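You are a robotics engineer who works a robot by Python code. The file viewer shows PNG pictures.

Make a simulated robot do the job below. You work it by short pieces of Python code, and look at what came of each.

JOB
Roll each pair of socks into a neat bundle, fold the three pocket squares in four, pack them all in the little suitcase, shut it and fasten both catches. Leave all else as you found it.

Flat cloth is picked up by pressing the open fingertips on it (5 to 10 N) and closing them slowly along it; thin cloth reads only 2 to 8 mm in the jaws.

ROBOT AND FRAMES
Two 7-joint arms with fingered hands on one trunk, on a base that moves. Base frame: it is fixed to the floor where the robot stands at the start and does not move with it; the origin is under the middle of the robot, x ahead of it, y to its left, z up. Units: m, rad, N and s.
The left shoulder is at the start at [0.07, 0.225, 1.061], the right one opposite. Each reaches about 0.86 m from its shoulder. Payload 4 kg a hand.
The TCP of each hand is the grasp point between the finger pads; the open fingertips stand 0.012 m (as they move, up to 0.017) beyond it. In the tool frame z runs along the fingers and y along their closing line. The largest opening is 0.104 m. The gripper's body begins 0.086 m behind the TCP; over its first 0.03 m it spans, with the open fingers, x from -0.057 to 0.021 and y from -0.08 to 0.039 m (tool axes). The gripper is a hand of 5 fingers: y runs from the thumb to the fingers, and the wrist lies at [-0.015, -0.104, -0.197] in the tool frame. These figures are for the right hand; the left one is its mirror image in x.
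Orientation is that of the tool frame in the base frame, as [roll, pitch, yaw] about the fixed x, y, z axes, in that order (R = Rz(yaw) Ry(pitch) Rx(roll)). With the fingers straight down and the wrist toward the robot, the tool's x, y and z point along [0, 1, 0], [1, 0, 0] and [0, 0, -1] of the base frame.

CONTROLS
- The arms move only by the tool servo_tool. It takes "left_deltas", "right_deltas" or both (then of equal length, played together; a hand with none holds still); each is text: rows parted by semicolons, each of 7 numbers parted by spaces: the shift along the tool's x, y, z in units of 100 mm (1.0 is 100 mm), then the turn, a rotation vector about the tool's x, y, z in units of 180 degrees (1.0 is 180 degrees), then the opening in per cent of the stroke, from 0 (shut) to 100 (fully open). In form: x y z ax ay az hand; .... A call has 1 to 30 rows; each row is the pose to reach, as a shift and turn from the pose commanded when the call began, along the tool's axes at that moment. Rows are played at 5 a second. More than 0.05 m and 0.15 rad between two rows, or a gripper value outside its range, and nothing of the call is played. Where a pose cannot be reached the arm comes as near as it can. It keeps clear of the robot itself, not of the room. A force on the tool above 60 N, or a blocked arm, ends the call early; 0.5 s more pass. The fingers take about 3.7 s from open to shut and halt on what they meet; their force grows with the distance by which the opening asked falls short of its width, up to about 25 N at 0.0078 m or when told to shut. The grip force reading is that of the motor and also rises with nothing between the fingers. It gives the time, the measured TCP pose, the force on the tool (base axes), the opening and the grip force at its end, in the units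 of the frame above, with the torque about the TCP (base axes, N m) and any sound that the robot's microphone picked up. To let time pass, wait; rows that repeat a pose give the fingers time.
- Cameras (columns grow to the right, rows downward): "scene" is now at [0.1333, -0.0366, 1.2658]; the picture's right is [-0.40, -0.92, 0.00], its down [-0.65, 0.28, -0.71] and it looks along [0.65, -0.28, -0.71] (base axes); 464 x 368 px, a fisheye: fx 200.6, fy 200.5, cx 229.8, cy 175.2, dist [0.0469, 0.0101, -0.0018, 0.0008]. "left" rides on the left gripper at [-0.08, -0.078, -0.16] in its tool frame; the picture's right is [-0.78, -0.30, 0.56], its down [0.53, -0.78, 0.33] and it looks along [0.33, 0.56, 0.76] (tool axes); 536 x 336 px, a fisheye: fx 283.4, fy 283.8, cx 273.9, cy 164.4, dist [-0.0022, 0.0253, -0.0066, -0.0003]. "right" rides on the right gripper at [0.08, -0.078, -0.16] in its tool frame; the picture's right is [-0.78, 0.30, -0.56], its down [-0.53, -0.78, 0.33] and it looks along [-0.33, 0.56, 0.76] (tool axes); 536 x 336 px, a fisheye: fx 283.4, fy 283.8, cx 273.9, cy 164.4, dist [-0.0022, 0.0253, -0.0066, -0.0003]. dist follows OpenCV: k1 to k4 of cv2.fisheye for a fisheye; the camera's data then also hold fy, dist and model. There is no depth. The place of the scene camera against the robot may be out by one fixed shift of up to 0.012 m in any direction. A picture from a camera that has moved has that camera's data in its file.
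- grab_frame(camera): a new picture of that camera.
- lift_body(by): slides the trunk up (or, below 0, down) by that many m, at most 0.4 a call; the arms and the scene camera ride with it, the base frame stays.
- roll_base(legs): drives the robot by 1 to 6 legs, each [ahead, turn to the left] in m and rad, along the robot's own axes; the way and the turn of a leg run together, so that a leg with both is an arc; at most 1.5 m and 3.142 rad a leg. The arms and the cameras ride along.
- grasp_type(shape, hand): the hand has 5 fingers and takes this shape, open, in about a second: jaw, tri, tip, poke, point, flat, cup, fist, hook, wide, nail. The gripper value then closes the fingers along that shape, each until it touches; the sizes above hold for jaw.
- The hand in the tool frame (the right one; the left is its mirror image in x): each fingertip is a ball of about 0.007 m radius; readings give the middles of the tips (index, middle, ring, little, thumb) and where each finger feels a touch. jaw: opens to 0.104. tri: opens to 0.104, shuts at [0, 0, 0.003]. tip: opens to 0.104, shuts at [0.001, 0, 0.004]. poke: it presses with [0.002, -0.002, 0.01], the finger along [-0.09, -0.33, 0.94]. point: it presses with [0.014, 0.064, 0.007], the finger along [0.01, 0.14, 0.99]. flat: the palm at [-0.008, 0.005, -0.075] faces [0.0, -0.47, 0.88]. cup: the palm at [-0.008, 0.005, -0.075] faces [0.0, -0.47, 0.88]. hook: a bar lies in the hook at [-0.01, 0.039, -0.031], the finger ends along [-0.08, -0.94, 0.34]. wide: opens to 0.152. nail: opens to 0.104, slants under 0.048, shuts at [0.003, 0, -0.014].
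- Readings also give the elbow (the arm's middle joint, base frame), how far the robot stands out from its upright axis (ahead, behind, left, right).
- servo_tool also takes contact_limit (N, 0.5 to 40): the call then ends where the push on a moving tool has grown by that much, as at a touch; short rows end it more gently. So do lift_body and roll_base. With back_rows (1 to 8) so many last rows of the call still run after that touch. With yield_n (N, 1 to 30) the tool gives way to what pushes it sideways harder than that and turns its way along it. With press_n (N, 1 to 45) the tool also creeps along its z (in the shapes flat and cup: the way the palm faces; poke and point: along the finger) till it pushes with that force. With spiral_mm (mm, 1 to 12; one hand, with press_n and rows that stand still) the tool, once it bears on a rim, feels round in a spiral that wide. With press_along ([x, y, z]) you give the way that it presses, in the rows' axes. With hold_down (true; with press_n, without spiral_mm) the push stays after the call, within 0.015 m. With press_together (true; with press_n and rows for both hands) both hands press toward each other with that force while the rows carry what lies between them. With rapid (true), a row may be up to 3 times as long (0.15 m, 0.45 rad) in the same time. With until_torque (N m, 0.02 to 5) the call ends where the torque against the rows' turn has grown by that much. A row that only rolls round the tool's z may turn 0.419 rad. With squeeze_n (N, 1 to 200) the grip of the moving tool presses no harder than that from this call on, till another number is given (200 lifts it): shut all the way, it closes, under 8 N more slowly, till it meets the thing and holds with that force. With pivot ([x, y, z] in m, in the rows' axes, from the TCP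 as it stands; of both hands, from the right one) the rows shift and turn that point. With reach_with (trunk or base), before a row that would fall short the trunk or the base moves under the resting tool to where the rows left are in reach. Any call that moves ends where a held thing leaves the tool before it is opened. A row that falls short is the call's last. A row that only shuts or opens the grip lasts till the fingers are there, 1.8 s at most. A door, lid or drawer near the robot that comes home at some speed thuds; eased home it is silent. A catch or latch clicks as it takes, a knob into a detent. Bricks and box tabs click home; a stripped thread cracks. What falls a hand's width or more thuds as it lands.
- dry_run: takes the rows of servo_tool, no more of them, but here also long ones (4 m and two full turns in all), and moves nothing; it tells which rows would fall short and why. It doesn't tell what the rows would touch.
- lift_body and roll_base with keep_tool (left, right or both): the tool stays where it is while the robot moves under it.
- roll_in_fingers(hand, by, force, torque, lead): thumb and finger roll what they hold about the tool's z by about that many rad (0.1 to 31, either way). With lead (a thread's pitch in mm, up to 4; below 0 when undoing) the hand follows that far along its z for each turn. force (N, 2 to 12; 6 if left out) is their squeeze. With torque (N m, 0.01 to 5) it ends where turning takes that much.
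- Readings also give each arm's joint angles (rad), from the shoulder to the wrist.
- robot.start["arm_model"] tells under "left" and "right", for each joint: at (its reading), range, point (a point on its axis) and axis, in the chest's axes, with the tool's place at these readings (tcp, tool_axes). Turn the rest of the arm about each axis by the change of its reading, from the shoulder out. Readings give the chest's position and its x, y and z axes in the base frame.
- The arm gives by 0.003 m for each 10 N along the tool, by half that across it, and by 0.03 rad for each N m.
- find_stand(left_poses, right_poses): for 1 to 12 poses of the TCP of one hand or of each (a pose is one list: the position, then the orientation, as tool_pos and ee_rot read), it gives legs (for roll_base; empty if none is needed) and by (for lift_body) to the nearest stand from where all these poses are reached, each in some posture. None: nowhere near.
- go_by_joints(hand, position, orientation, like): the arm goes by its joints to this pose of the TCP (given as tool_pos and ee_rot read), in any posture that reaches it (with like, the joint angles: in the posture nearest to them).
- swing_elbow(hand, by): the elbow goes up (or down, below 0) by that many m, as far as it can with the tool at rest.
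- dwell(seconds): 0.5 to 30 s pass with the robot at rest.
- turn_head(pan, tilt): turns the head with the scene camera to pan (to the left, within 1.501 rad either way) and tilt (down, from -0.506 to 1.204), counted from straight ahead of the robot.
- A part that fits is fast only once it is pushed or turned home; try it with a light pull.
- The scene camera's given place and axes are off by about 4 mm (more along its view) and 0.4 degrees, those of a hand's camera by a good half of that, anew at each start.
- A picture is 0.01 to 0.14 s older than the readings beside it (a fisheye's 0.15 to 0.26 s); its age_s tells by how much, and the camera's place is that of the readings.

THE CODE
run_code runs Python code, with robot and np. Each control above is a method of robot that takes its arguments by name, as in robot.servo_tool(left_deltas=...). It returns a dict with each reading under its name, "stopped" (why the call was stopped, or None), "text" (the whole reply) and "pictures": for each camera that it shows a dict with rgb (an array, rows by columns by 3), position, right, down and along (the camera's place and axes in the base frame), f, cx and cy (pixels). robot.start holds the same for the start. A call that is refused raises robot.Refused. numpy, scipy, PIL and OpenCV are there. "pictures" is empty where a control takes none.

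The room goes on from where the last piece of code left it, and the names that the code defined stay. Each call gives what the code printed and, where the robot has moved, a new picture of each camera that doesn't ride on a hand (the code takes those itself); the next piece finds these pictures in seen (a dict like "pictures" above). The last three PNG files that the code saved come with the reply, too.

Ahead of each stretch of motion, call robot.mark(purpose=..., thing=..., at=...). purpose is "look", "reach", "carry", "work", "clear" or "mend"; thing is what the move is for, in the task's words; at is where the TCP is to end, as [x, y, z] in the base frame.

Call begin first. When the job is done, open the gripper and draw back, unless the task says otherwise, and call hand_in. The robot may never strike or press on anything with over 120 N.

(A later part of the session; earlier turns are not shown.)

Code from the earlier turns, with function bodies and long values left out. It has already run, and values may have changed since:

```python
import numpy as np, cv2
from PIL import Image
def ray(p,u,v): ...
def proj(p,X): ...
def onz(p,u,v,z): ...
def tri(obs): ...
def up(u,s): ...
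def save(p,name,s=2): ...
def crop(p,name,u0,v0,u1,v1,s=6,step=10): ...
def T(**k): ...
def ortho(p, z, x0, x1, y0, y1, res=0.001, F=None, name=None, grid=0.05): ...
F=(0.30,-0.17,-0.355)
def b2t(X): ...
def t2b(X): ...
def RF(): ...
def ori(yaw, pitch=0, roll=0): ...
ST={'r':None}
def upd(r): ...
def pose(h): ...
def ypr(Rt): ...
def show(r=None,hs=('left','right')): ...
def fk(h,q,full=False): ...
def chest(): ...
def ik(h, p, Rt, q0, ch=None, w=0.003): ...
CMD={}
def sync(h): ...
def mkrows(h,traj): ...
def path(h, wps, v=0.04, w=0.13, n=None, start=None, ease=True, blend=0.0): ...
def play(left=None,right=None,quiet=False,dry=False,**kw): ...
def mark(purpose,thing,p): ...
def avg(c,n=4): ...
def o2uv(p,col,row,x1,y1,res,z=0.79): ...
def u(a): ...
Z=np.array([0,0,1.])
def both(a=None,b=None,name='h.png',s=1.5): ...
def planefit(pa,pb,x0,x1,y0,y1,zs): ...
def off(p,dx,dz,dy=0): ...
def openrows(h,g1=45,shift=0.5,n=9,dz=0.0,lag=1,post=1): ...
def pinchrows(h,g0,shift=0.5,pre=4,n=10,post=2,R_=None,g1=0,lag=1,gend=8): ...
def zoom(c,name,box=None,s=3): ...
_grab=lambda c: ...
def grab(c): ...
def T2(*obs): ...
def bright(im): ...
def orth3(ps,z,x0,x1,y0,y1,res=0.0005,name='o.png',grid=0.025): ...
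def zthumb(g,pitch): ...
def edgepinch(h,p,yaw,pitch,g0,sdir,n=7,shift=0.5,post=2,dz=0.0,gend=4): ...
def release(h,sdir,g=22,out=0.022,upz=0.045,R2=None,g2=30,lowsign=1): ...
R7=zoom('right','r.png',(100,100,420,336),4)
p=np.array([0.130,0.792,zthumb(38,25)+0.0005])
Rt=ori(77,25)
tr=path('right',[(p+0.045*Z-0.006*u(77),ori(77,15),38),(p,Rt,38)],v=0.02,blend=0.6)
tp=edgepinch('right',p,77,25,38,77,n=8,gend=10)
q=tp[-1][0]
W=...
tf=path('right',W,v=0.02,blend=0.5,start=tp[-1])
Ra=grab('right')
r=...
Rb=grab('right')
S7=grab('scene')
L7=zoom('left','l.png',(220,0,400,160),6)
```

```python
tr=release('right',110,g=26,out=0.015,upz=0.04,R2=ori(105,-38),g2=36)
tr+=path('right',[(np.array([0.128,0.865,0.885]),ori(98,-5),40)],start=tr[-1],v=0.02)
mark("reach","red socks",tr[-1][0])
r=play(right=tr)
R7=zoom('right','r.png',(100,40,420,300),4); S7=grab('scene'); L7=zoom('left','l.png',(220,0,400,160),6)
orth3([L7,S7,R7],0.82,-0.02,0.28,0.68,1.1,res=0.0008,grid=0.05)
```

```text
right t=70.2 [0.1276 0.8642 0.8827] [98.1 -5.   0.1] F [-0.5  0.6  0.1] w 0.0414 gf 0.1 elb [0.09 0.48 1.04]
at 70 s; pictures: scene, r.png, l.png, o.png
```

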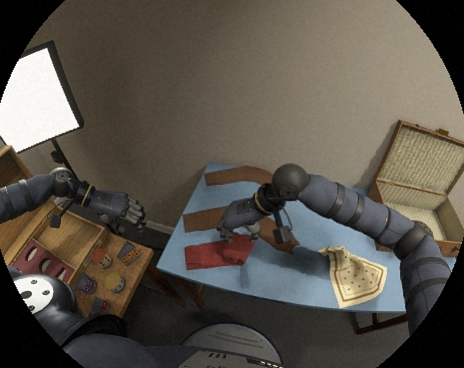

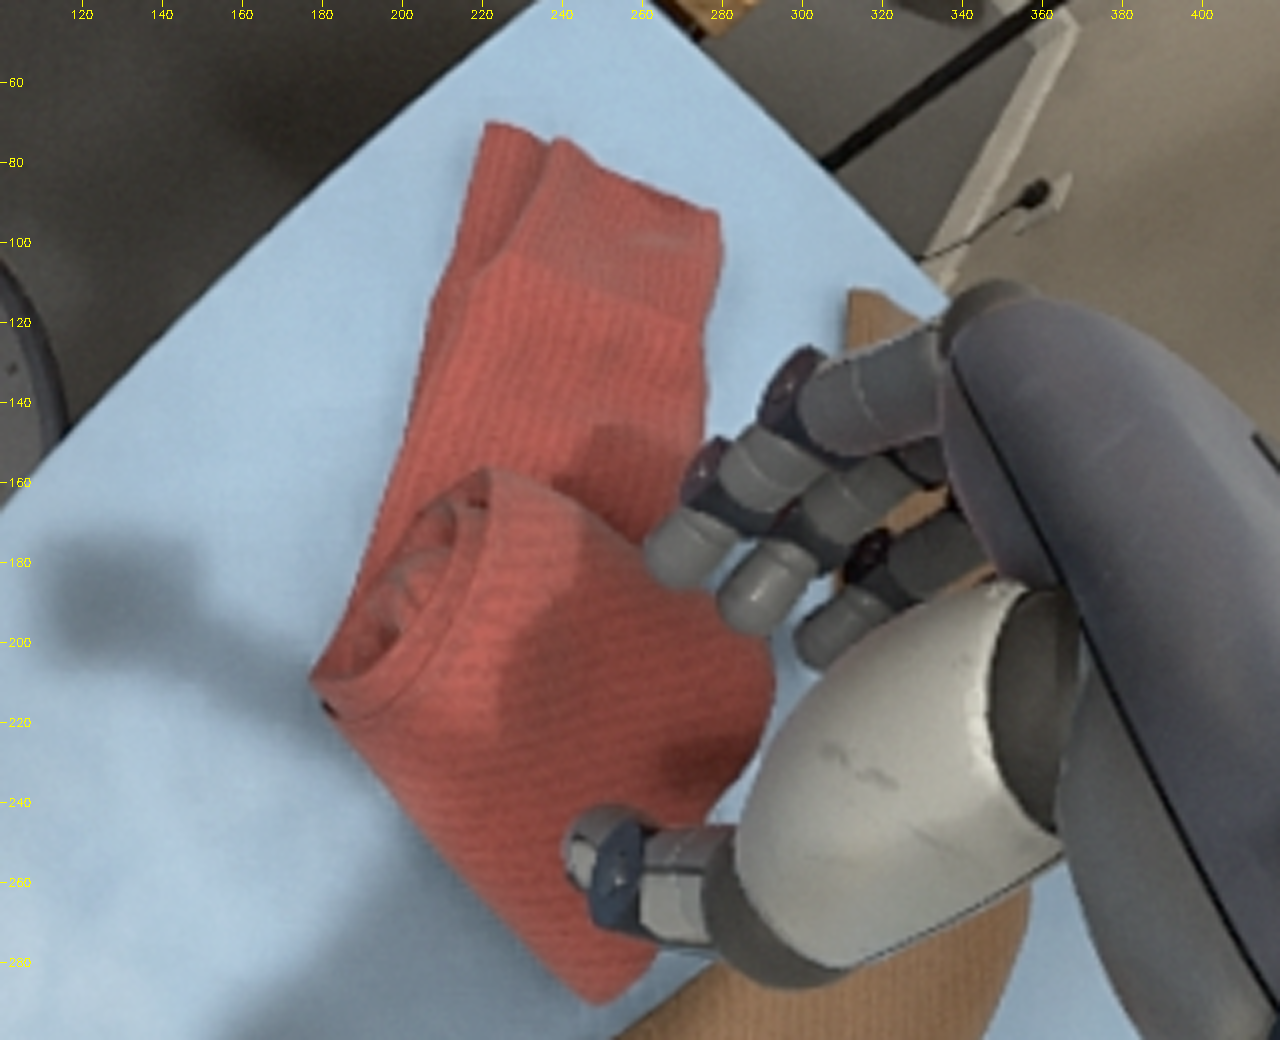

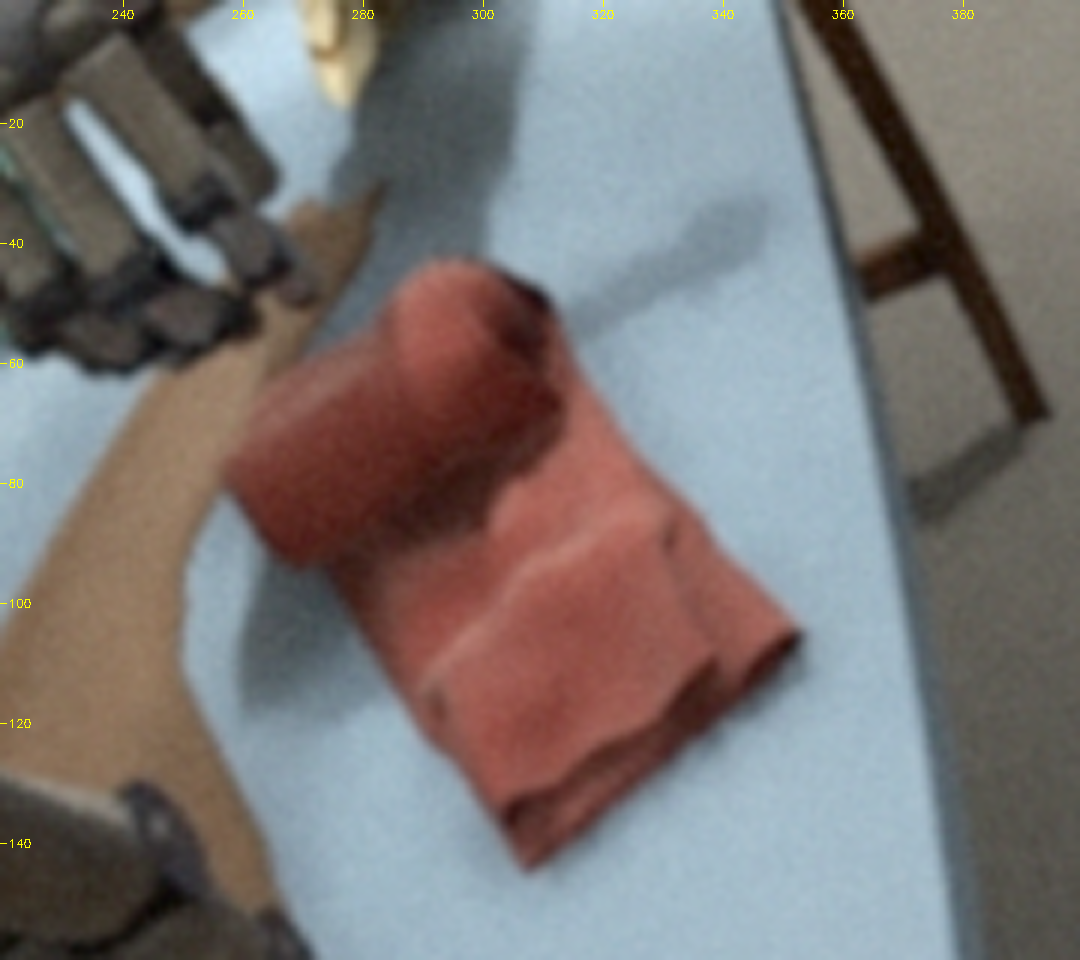

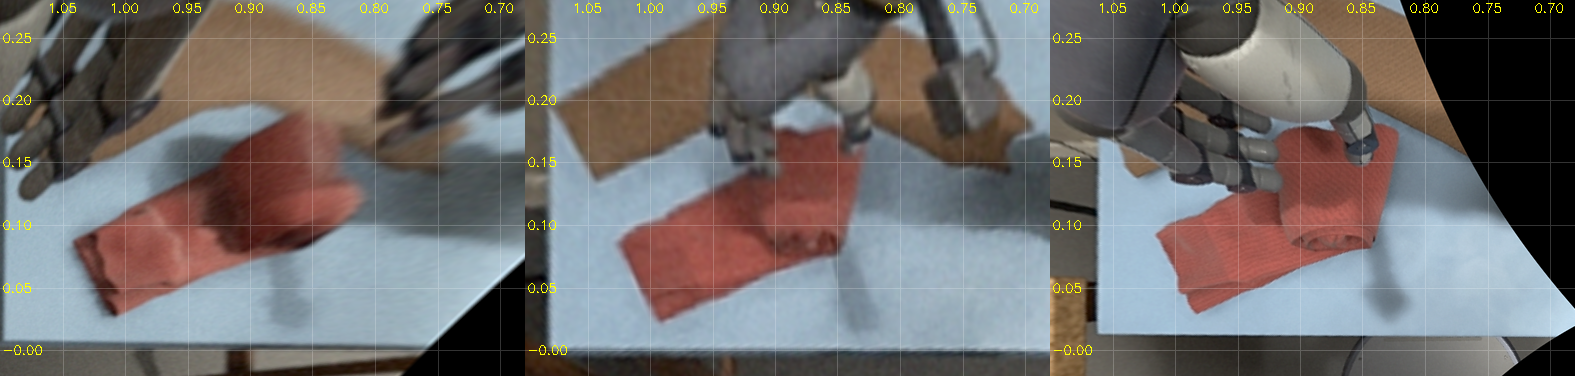

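```python
p=np.array([0.126,0.845,zthumb(42,25)+0.0005]); Rt=ori(82,25)
tr=path('right',[(p+0.04*Z-0.004*u(82),ori(84,17),42),(p,Rt,42)],v=0.02,blend=0.6)
tp=edgepinch('right',p,82,25,42,82,n=8,gend=14)
q=tp[-1][0]
W=[(q+np.array([0,-0.012,0.008]),ori(83,23),0),(np.array([0.128,0.80,0.83]),ori(88,18),0),(np.array([0.126,0.803,0.852]),ori(92,3),0),(np.array([0.12,0.828,0.872]),ori(98,-15),0),(np.array([0.108,0.865,0.876]),ori(106,-34),0),(np.array([0.094,0.895,0.863]),ori(113,-48),0),(np.array([0.088,0.908,0.844]),ori(116,-55),0)]
tf=path('right',W,v=0.02,blend=0.5,start=tp[-1])
d=play(right=tr+tp+tf,dry=True)
if 'every row is in reach' in d['text']:
    mark("reach","red socks",p)
    r=play(right=tr+tp,squeeze_n=12)
    Ra=grab('right')
    if r['right_grip_width']>0.004 and not r['stopped']:
        mark("work","red socks",tf[-1][0])
        r=play(right=tf)
    Rb=grab('right'); both(Ra,Rb); S7=grab('scene'); L7=zoom('left','l.png',(220,0,400,160),6)
    orth3([L7,S7,Rb],0.82,-0.02,0.28,0.68,1.1,res=0.0008,grid=0.05)
```

```text
every row is in reach
right fingertips at the last pose, as now bent (base frame): [[0.69, 0.663, 0.817], [0.707, 0.664, 0.817], [0.723, 0.669, 0.818], [0.736, 0.682, 0.824], [0.7, 0.632, 0.863]]
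right t=74.9 [0.1271 0.8574 0.8178] [81.9 25.3 -0. ] F [ 1.8 -3.3  6.5] w 0.0143 gf 12.0 elb [-0.01  0.4   0.95]
right t=78.3 [0.0868 0.9074 0.8418] [116.2 -55.1   0.3] F [ 0.5 -1.4  0.9] w 0.0093 gf 11.6 elb [0.1  0.7  1.08]
at 79 s; pictures: scene, h.png, l.png, o.png
```

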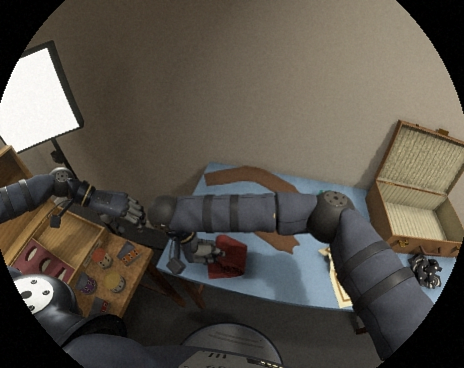

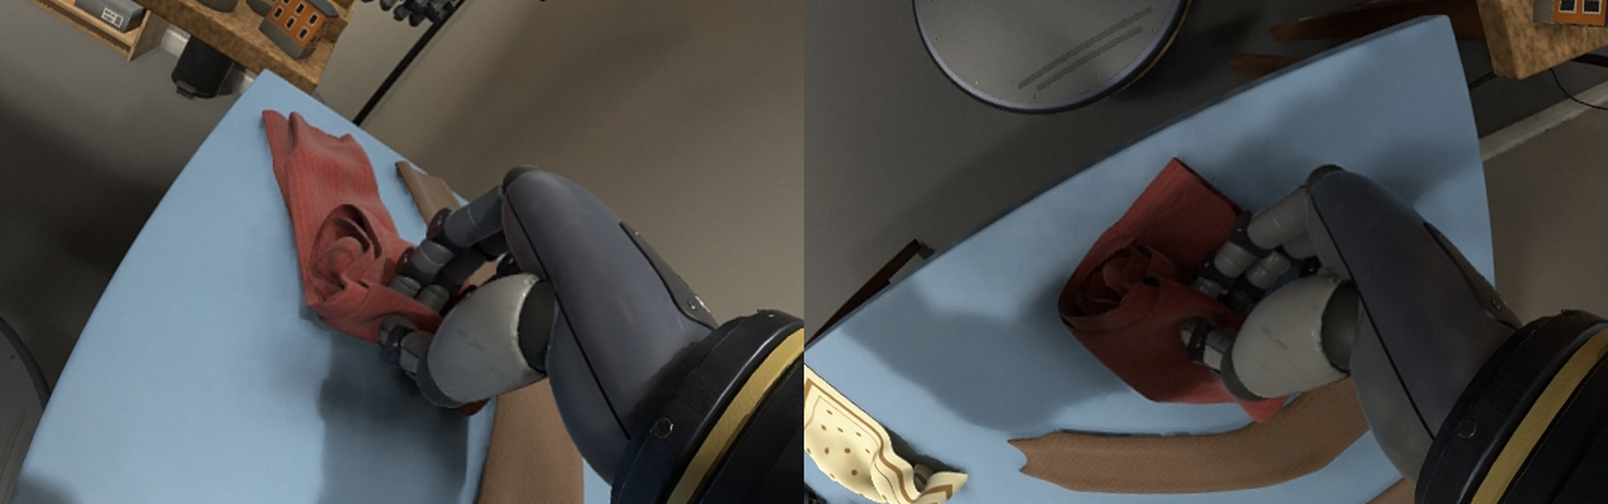

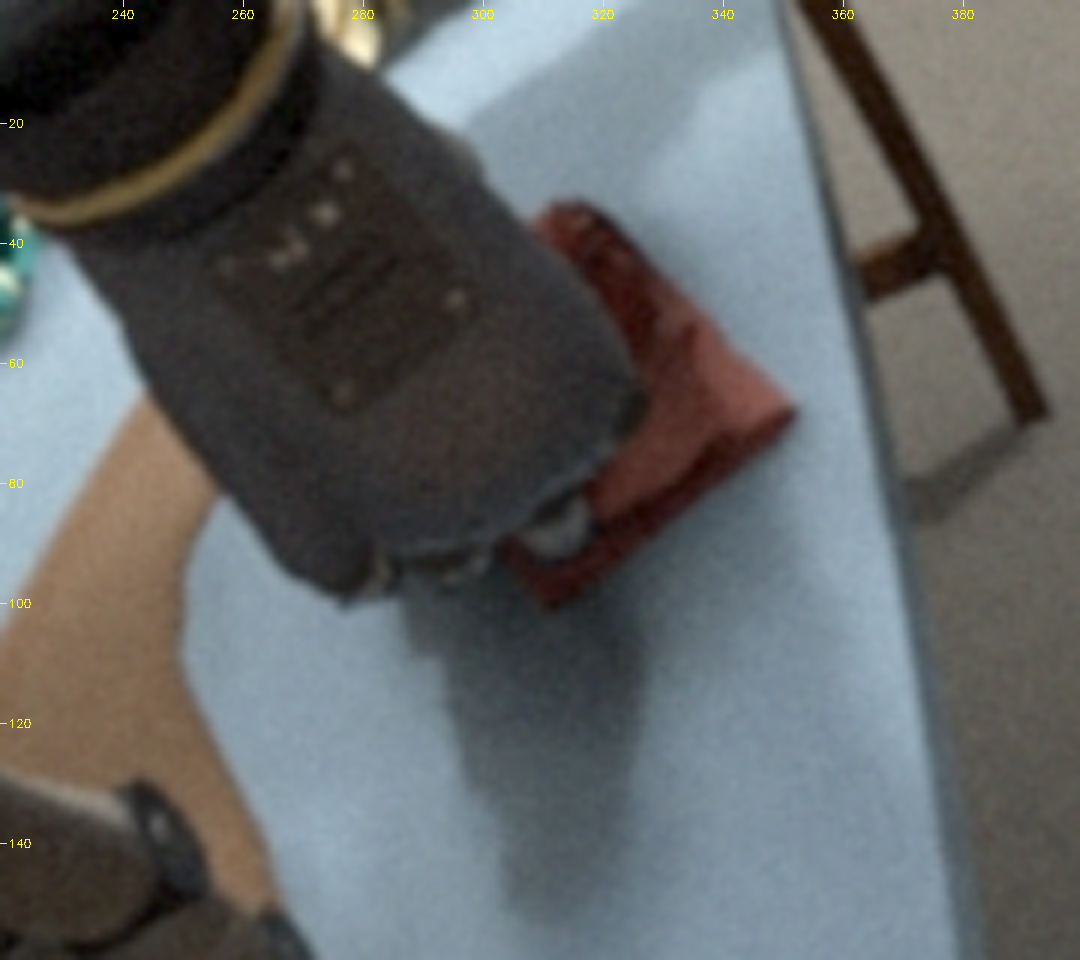

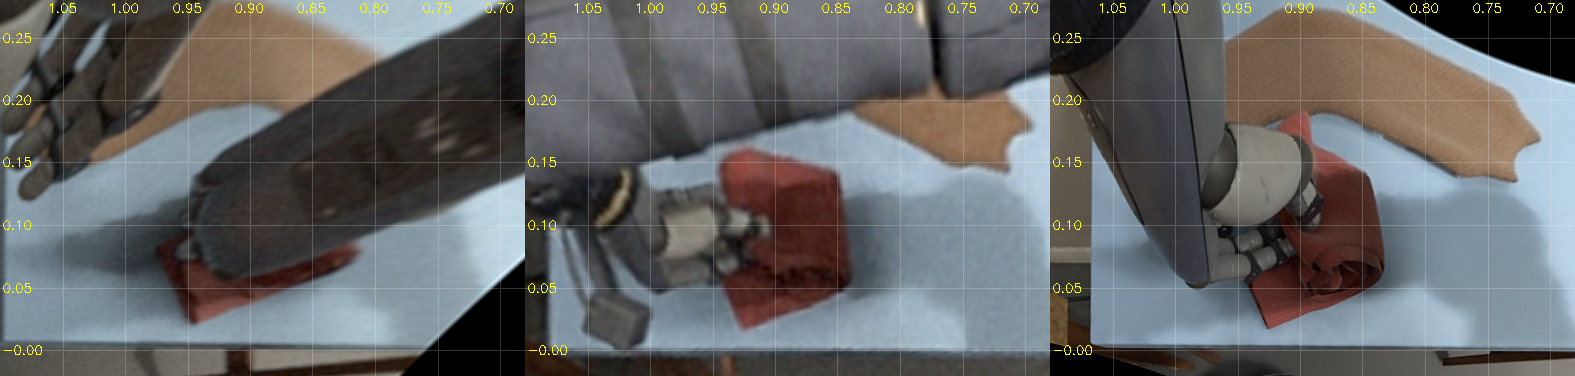

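```python
p,Rt=CMD['right']
t0=[(p+0.007*u(112)-0.001*Z,Rt,0),(p+0.013*u(112)-0.002*Z,Rt,0)]
sv=CMD['right']; CMD['right']=(t0[-1][0],Rt)
tr=t0+release('right',110,g=26,out=0.012,upz=0.045,R2=ori(110,-38),g2=36); CMD['right']=sv
tr+=path('right',[(np.array([0.10,0.875,0.895]),ori(102,-5),44)],start=tr[-1],v=0.02)
d=play(right=tr,dry=True)
if 'every row is in reach' in d['text']:
    mark("clear","red socks",tr[-1][0])
    r=play(right=tr)
    R7=zoom('right','r.png',(100,40,420,300),4); S7=grab('scene'); L7=zoom('left','l.png',(220,0,400,160),6)
    orth3([L7,S7,R7],0.82,-0.02,0.28,0.68,1.1,res=0.0008,grid=0.05)
```

```text
every row is in reach
right fingertips at the last pose, as now bent (base frame): [[0.693, 0.628, 0.888], [0.71, 0.624, 0.889], [0.726, 0.618, 0.891], [0.74, 0.619, 0.904], [0.695, 0.608, 0.892]]
right t=82.5 [0.0999 0.8748 0.8932] [102.2  -5.1   0. ] F [-0.3 -0.1 -0.8] w 0.0448 gf 0.0 elb [0.1  0.49 1.04]
at 82 s; pictures: scene, r.png, l.png, o.png
```

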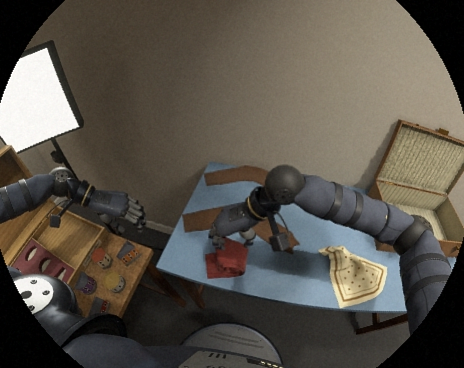

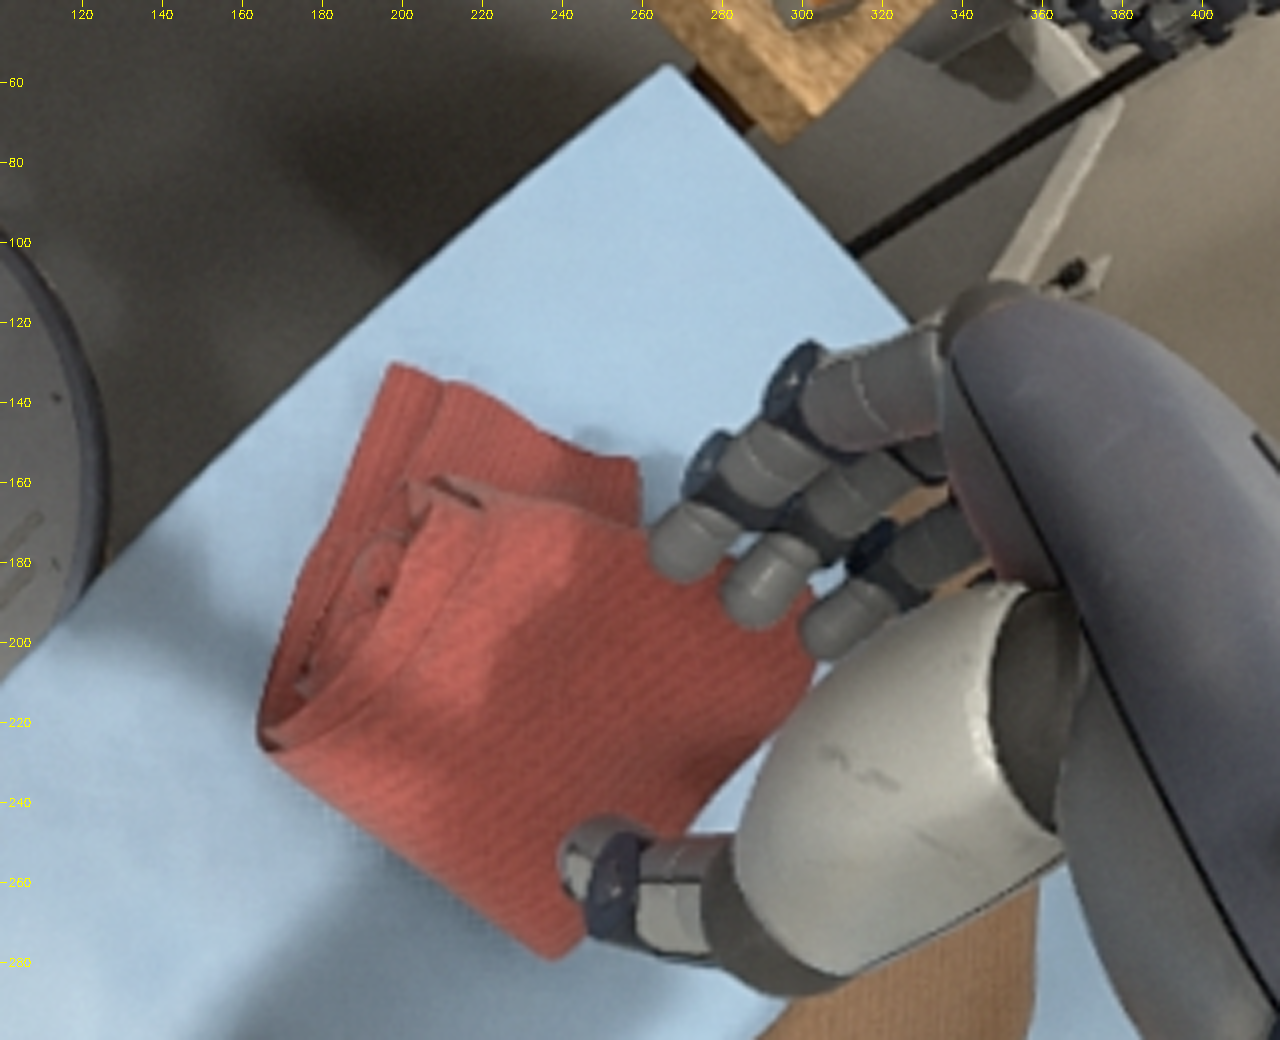

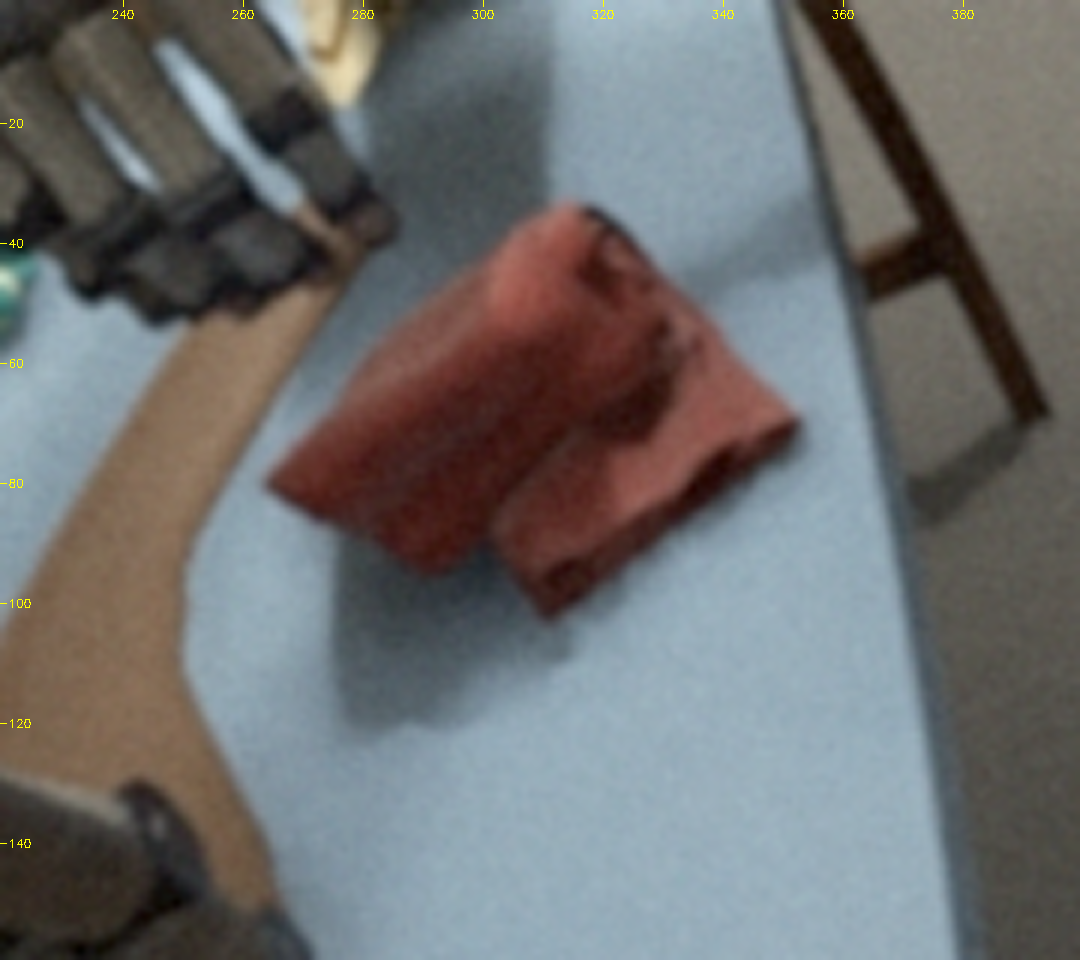

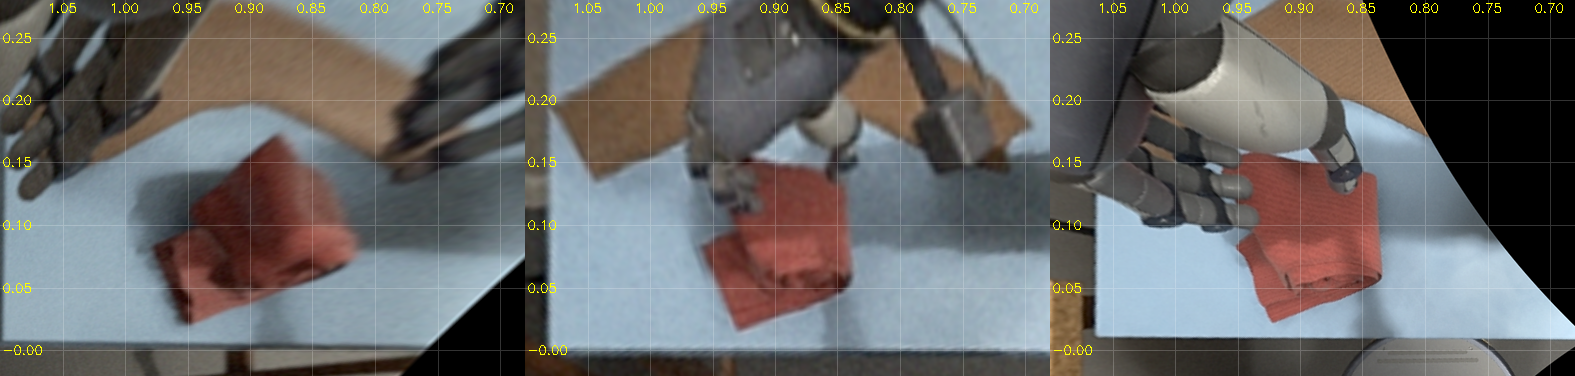

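```python
p=np.array([0.093,0.852,zthumb(48,25)+0.0005]); Rt=ori(96,25)
tr=path('right',[(p+0.045*Z-0.004*u(96),ori(97,17),48),(p,Rt,48)],v=0.02,blend=0.6)
tp=edgepinch('right',p,96,25,48,96,n=9,gend=16)
q=tp[-1][0]
W=[(q+np.array([0.002,-0.012,0.008]),ori(96,23),0),(np.array([0.105,0.815,0.832]),ori(96,18),0),(np.array([0.105,0.818,0.856]),ori(98,3),0),(np.array([0.10,0.845,0.878]),ori(101,-15),0),(np.array([0.092,0.885,0.882]),ori(105,-34),0),(np.array([0.084,0.918,0.868]),ori(108,-48),0),(np.array([0.080,0.934,0.845]),ori(108,-55),0)]
tf=path('right',W,v=0.02,blend=0.5,start=tp[-1])
tl=path('left',[(np.array([0.16,1.17,0.93]),ori(-66,0),45)],n=len(tr+tp))
d=play(tl,tr+tp+tf,dry=True)
if 'every row is in reach' in d['text']:
    mark("reach","red socks",p)
    r=play(tl,tr+tp,squeeze_n=12)
    Ra=grab('right')
    if r['right_grip_width']>0.004 and not r['stopped']:
        mark("work","red socks",tf[-1][0])
        r=play(right=tf)
    Rb=grab('right'); both(Ra,Rb); S7=grab('scene'); L7=zoom('left','l.png',(220,0,460,200),5)
    orth3([L7,S7,Rb],0.82,-0.02,0.28,0.68,1.1,res=0.0008,grid=0.05)
```

```text
right hand would fall short: row 30 (row 30: the arm would meet the robot's body; short by 0.006 m and 0.035 rad; no clear posture reaches the last pose from here; it does with the tool turned by [0.192, 0.105, -0.157] rad about the base axes; with reach_with the robot looks for a place from which the rows are in reach)
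left fingertips at the last pose, as now bent (base frame): [[0.854, 0.841, 0.923], [0.871, 0.841, 0.923], [0.887, 0.842, 0.927], [0.902, 0.84, 0.939], [0.856, 0.902, 0.924]]
right fingertips at the last pose, as now bent (base frame): [[0.693, 0.691, 0.817], [0.71, 0.691, 0.816], [0.727, 0.694, 0.818], [0.742, 0.704, 0.824], [0.698, 0.658, 0.866]]
at 82 s; pictures: scene
```

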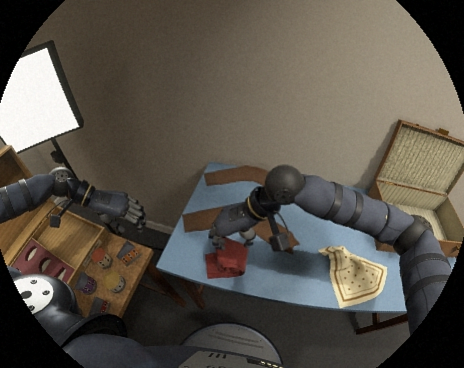

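```python
dy=np.array([0.0,-0.025,0])
W=[(q+np.array([0.002,-0.012,0.008]),ori(96,23),0),(np.array([0.103,0.815,0.832])+dy,ori(96,18),0),(np.array([0.103,0.818,0.856])+dy,ori(98,3),0),(np.array([0.10,0.845,0.878])+dy,ori(101,-15),0),(np.array([0.092,0.885,0.882])+dy,ori(105,-34),0),(np.array([0.084,0.918,0.868])+dy,ori(108,-47),0),(np.array([0.080,0.934,0.845])+dy,ori(108,-53),0)]
tf=path('right',W,v=0.02,blend=0.5,start=tp[-1])
d=play(right=tr+tp+tf,dry=True)
if 'every row is in reach' in d['text']:
    mark("reach","red socks",p)
    r=play(right=tr+tp,squeeze_n=12)
    Ra=grab('right')
    if r['right_grip_width']>0.004 and not r['stopped']:
        mark("work","red socks",tf[-1][0])
        r=play(right=tf)
    Rb=grab('right'); both(Ra,Rb); S7=grab('scene'); L7=zoom('left','l.png',(220,0,460,200),5)
    orth3([L7,S7,Rb],0.82,-0.02,0.28,0.68,1.1,res=0.0008,grid=0.05)
```

```text
every row is in reach
right fingertips at the last pose, as now bent (base frame): [[0.684, 0.669, 0.817], [0.701, 0.669, 0.817], [0.718, 0.671, 0.819], [0.734, 0.681, 0.825], [0.689, 0.634, 0.865]]
right t=87.0 [0.0908 0.8661 0.8202] [96.1 25.4 -0.2] F [ 1.1 -4.1  8.6] w 0.0192 gf 12.4 elb [0.   0.4  0.95]
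right t=90.6 [0.0792 0.909  0.8431] [108.4 -52.8   0.5] F [-0.4 -1.1  0. ] w 0.0182 gf 12.1 elb [0.1  0.7  1.07]
at 91 s; pictures: scene, h.png, l.png, o.png
```

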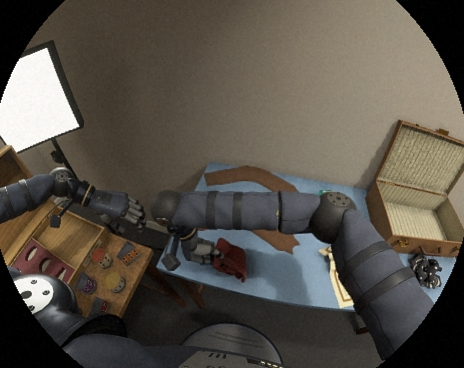

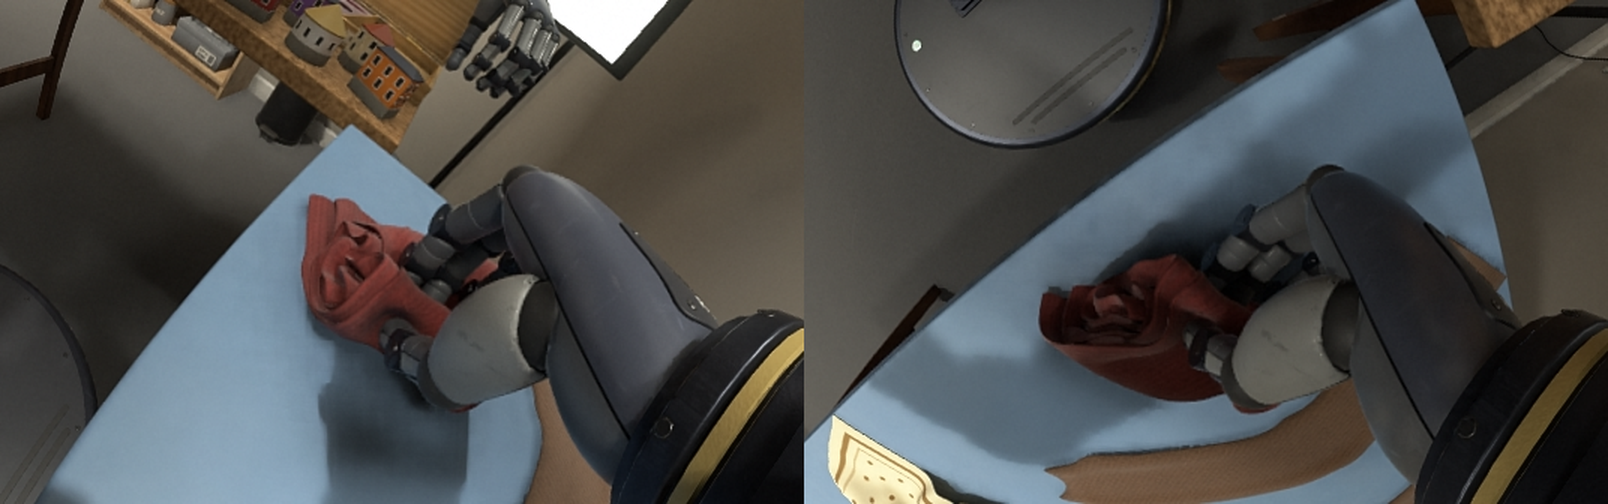

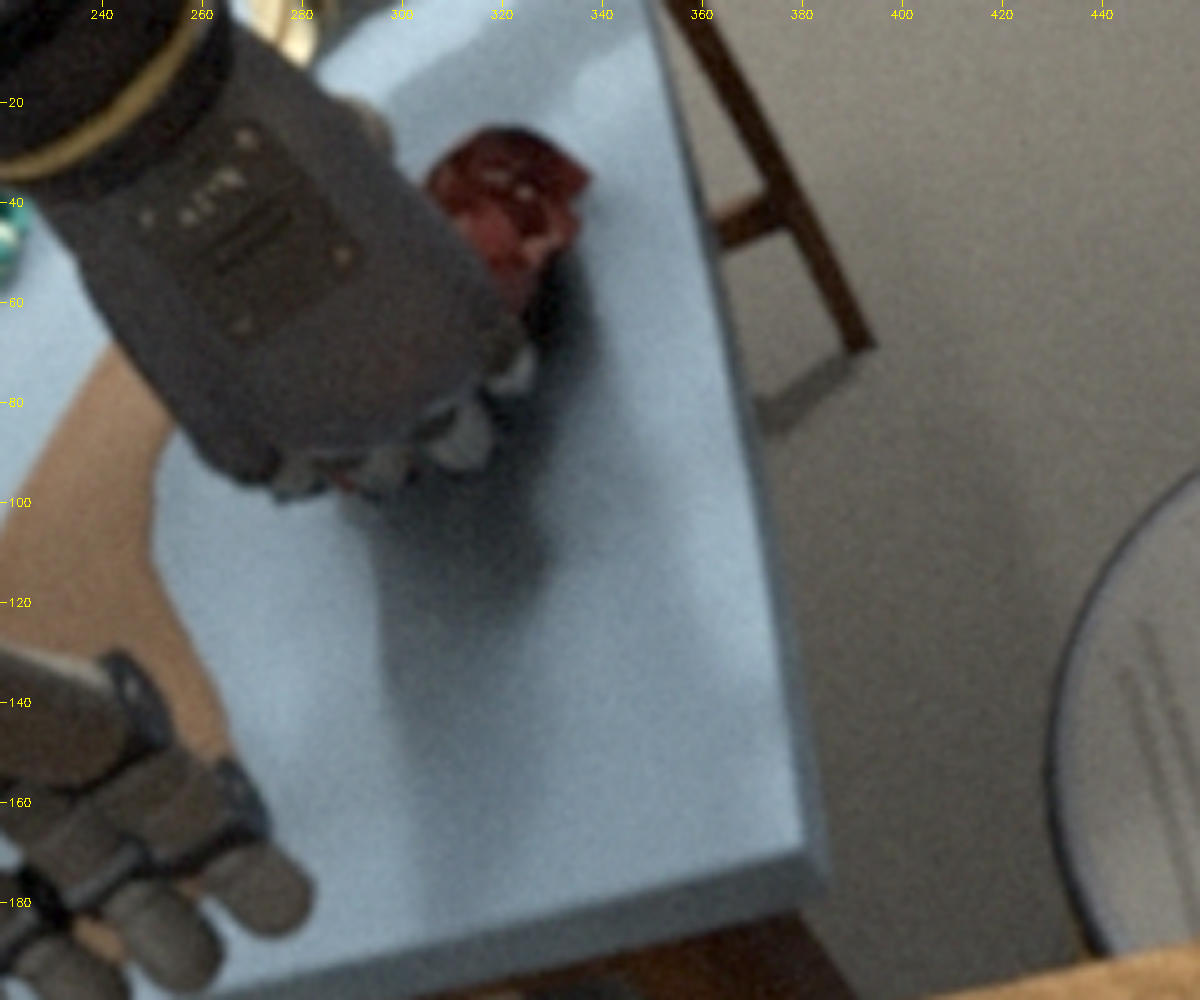

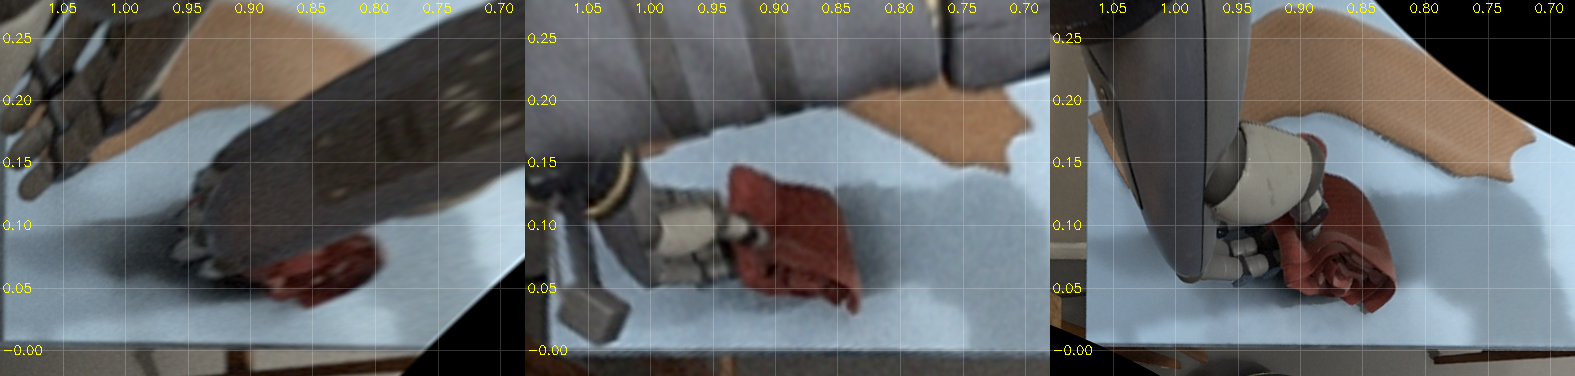

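```python
tr=release('right',106,g=36,out=0.006,upz=0.05,R2=ori(102,-36),g2=40)
d=play(right=tr,dry=True)
mark("clear","red socks",tr[-1][0])
r=play(right=tr)
Ra=grab('right'); La=grab('left')
pL=np.array([0.394,1.061,0.845])+0.037*u(-64)-0.002*u(26); pR=np.array([0.390,0.706,0.845])+0.037*u(64)+0.002*u(154)
tr=path('right',[(np.array([0.2,0.83,0.93]),ori(85,-10),38),(pR+0.05*Z,ori(64),38),(pR,ori(64),38)],blend=1.5,n=14)
tl=path('left',[(np.array([0.25,1.13,0.93]),ori(-66,4),38),(pL+0.05*Z,ori(-64),38),(pL,ori(-64),38)],blend=1.5,n=14)
d=play(tl,tr,dry=True)
if 'every row is in reach' in d['text']:
    mark("reach","far brown sock",pR)
    r=play(tl,tr)
    L4,R4=both(); S7=grab('scene')
    a=ortho(L4,0.802,0.15,0.55,0.85,1.15,0.0005,F=F); b=ortho(R4,0.802,0.15,0.55,0.6,0.9,0.0005,F=F)
    Image.fromarray(bright(np.hstack([a,b]))).save('o.png')
    orth3([La,S7,Ra],0.82,-0.02,0.28,0.68,1.1,res=0.0008,grid=0.05,name='o2.png')
```

```text
every row is in reach
right fingertips at the last pose, as now bent (base frame): [[0.686, 0.674, 0.888], [0.702, 0.673, 0.887], [0.72, 0.67, 0.891], [0.736, 0.676, 0.9], [0.69, 0.658, 0.903]]
right t=94.2 [0.0773 0.9178 0.8986] [102.5 -36.    0.5] F [-0.6 -0.3 -1.4] w 0.0407 gf 0.1 elb [0.12 0.64 1.11]
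every row is in reach
left fingertips at the last pose, as now bent (base frame): [[1.036, 0.619, 0.836], [1.053, 0.62, 0.836], [1.069, 0.621, 0.84], [1.084, 0.621, 0.852], [1.037, 0.681, 0.837]]
right fingertips at the last pose, as now bent (base frame): [[0.952, 0.408, 0.838], [0.964, 0.395, 0.837], [0.976, 0.383, 0.841], [0.988, 0.374, 0.853], [0.916, 0.364, 0.839]]
left t=97.5 [0.4087 1.0253 0.8397] [-64.2  -0.3  -0.4] F [-0.2 -1.1 -0.3] w 0.0412 gf 0.0 elb [0.07 1.18 1.06]
right t=97.5 [0.4045 0.7407 0.8415] [64.2  0.2  0.3] F [ 1.  -0.5  1.1] w 0.0395 gf 0.0 elb [0.1  0.49 1.04]
at 97 s; pictures: scene, h.png, o.png, o2.png
```

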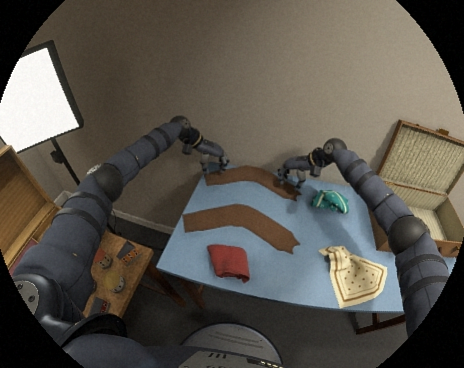

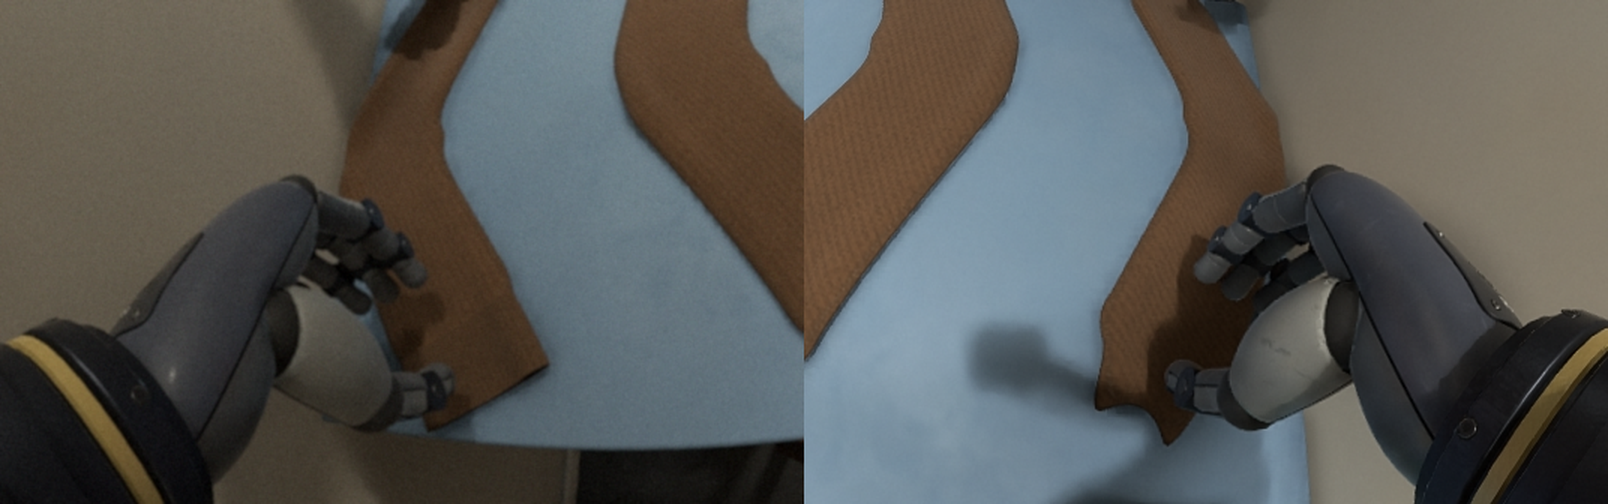

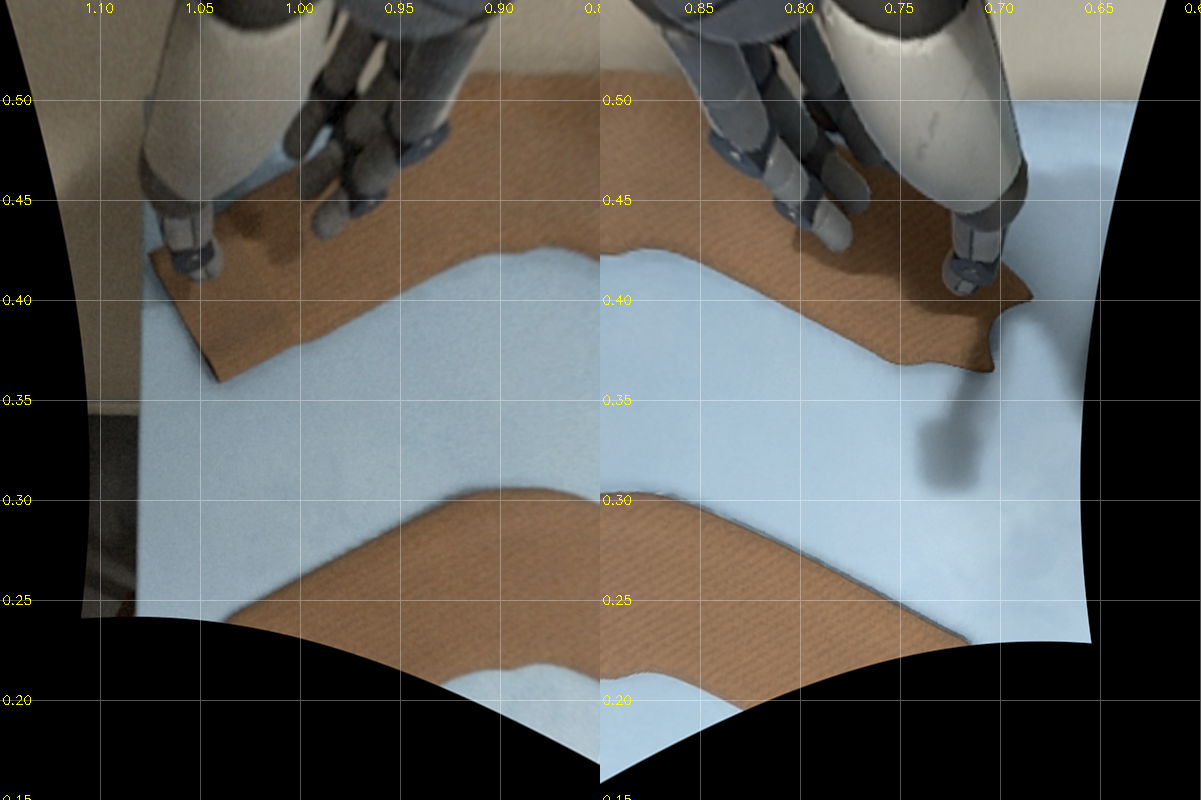

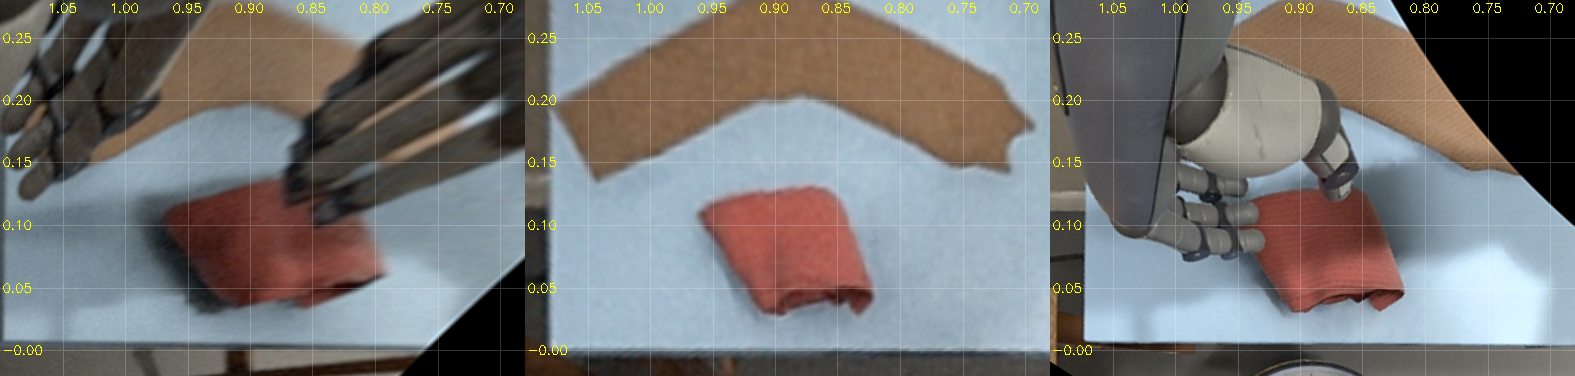

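```python
pL=np.array([0.406,1.023,0.817]); pR=np.array([0.401,0.737,0.817])
mark("reach","far brown sock",pL-0.004*Z)
r=play(path('left',[(pL,ori(-64),38)],n=2),path('right',[(pR,ori(64),38)],n=2),quiet=True)
mark("work","far brown sock",pL+0.015*u(-64))
r=play(pinchrows('left',38,n=9,gend=7),pinchrows('right',38,n=9,gend=7),press_n=6,squeeze_n=20)
pL0=pose('left')[0]; pR0=pose('right')[0]
La,Ra=both()
if min(r['left_grip_width'],r['right_grip_width'])>0.002:
    CMD['left']=(pL0,ori(-64)); CMD['right']=(pR0,ori(64))
    W=[(0.003,0.03),(0.01,0.09),(-0.02,0.125),(-0.11,0.13),(-0.155,0.11)]
    mark("carry","far brown sock",off(pL0,-0.155,0.11))
    r=play(path('left',[(off(pL0,a,b,0.004),ori(-64),0) for a,b in W],v=0.03,blend=1),path('right',[(off(pR0,a,b,0.001),ori(64),0) for a,b in W],v=0.03,blend=1))
    L6,R6=both(name='h2.png'); S6=grab('scene'); crop(S6,'c.png',140,120,360,310,5)
```

```text
left t=102.1 [0.4126 1.007  0.8127] [-64.2  -0.   -0.2] F [2.4 0.8 5. ] w 0.0065 gf 19.7 elb [0.08 1.16 1.04]
right t=102.1 [0.4074 0.7519 0.8131] [64.1  0.4  0.2] F [-1.2 -1.1  6.1] w 0.0042 gf 20.2 elb [0.1  0.51 1.03]
left t=104.8 [0.2584 1.0125 0.9191] [-64.   -0.3  -0.3] F [ 2.2 -1.5  0.7] w 0.0049 gf 19.7 elb [-0.02  1.29  1.08]
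right t=104.8 [0.2524 0.7528 0.9192] [64.1 -0.1  0.4] F [ 1.4 -0.6  0.1] w 0.0015 gf 20.1 elb [0.06 0.4  1.05]
at 105 s; pictures: scene, h.png, h2.png, c.png
```

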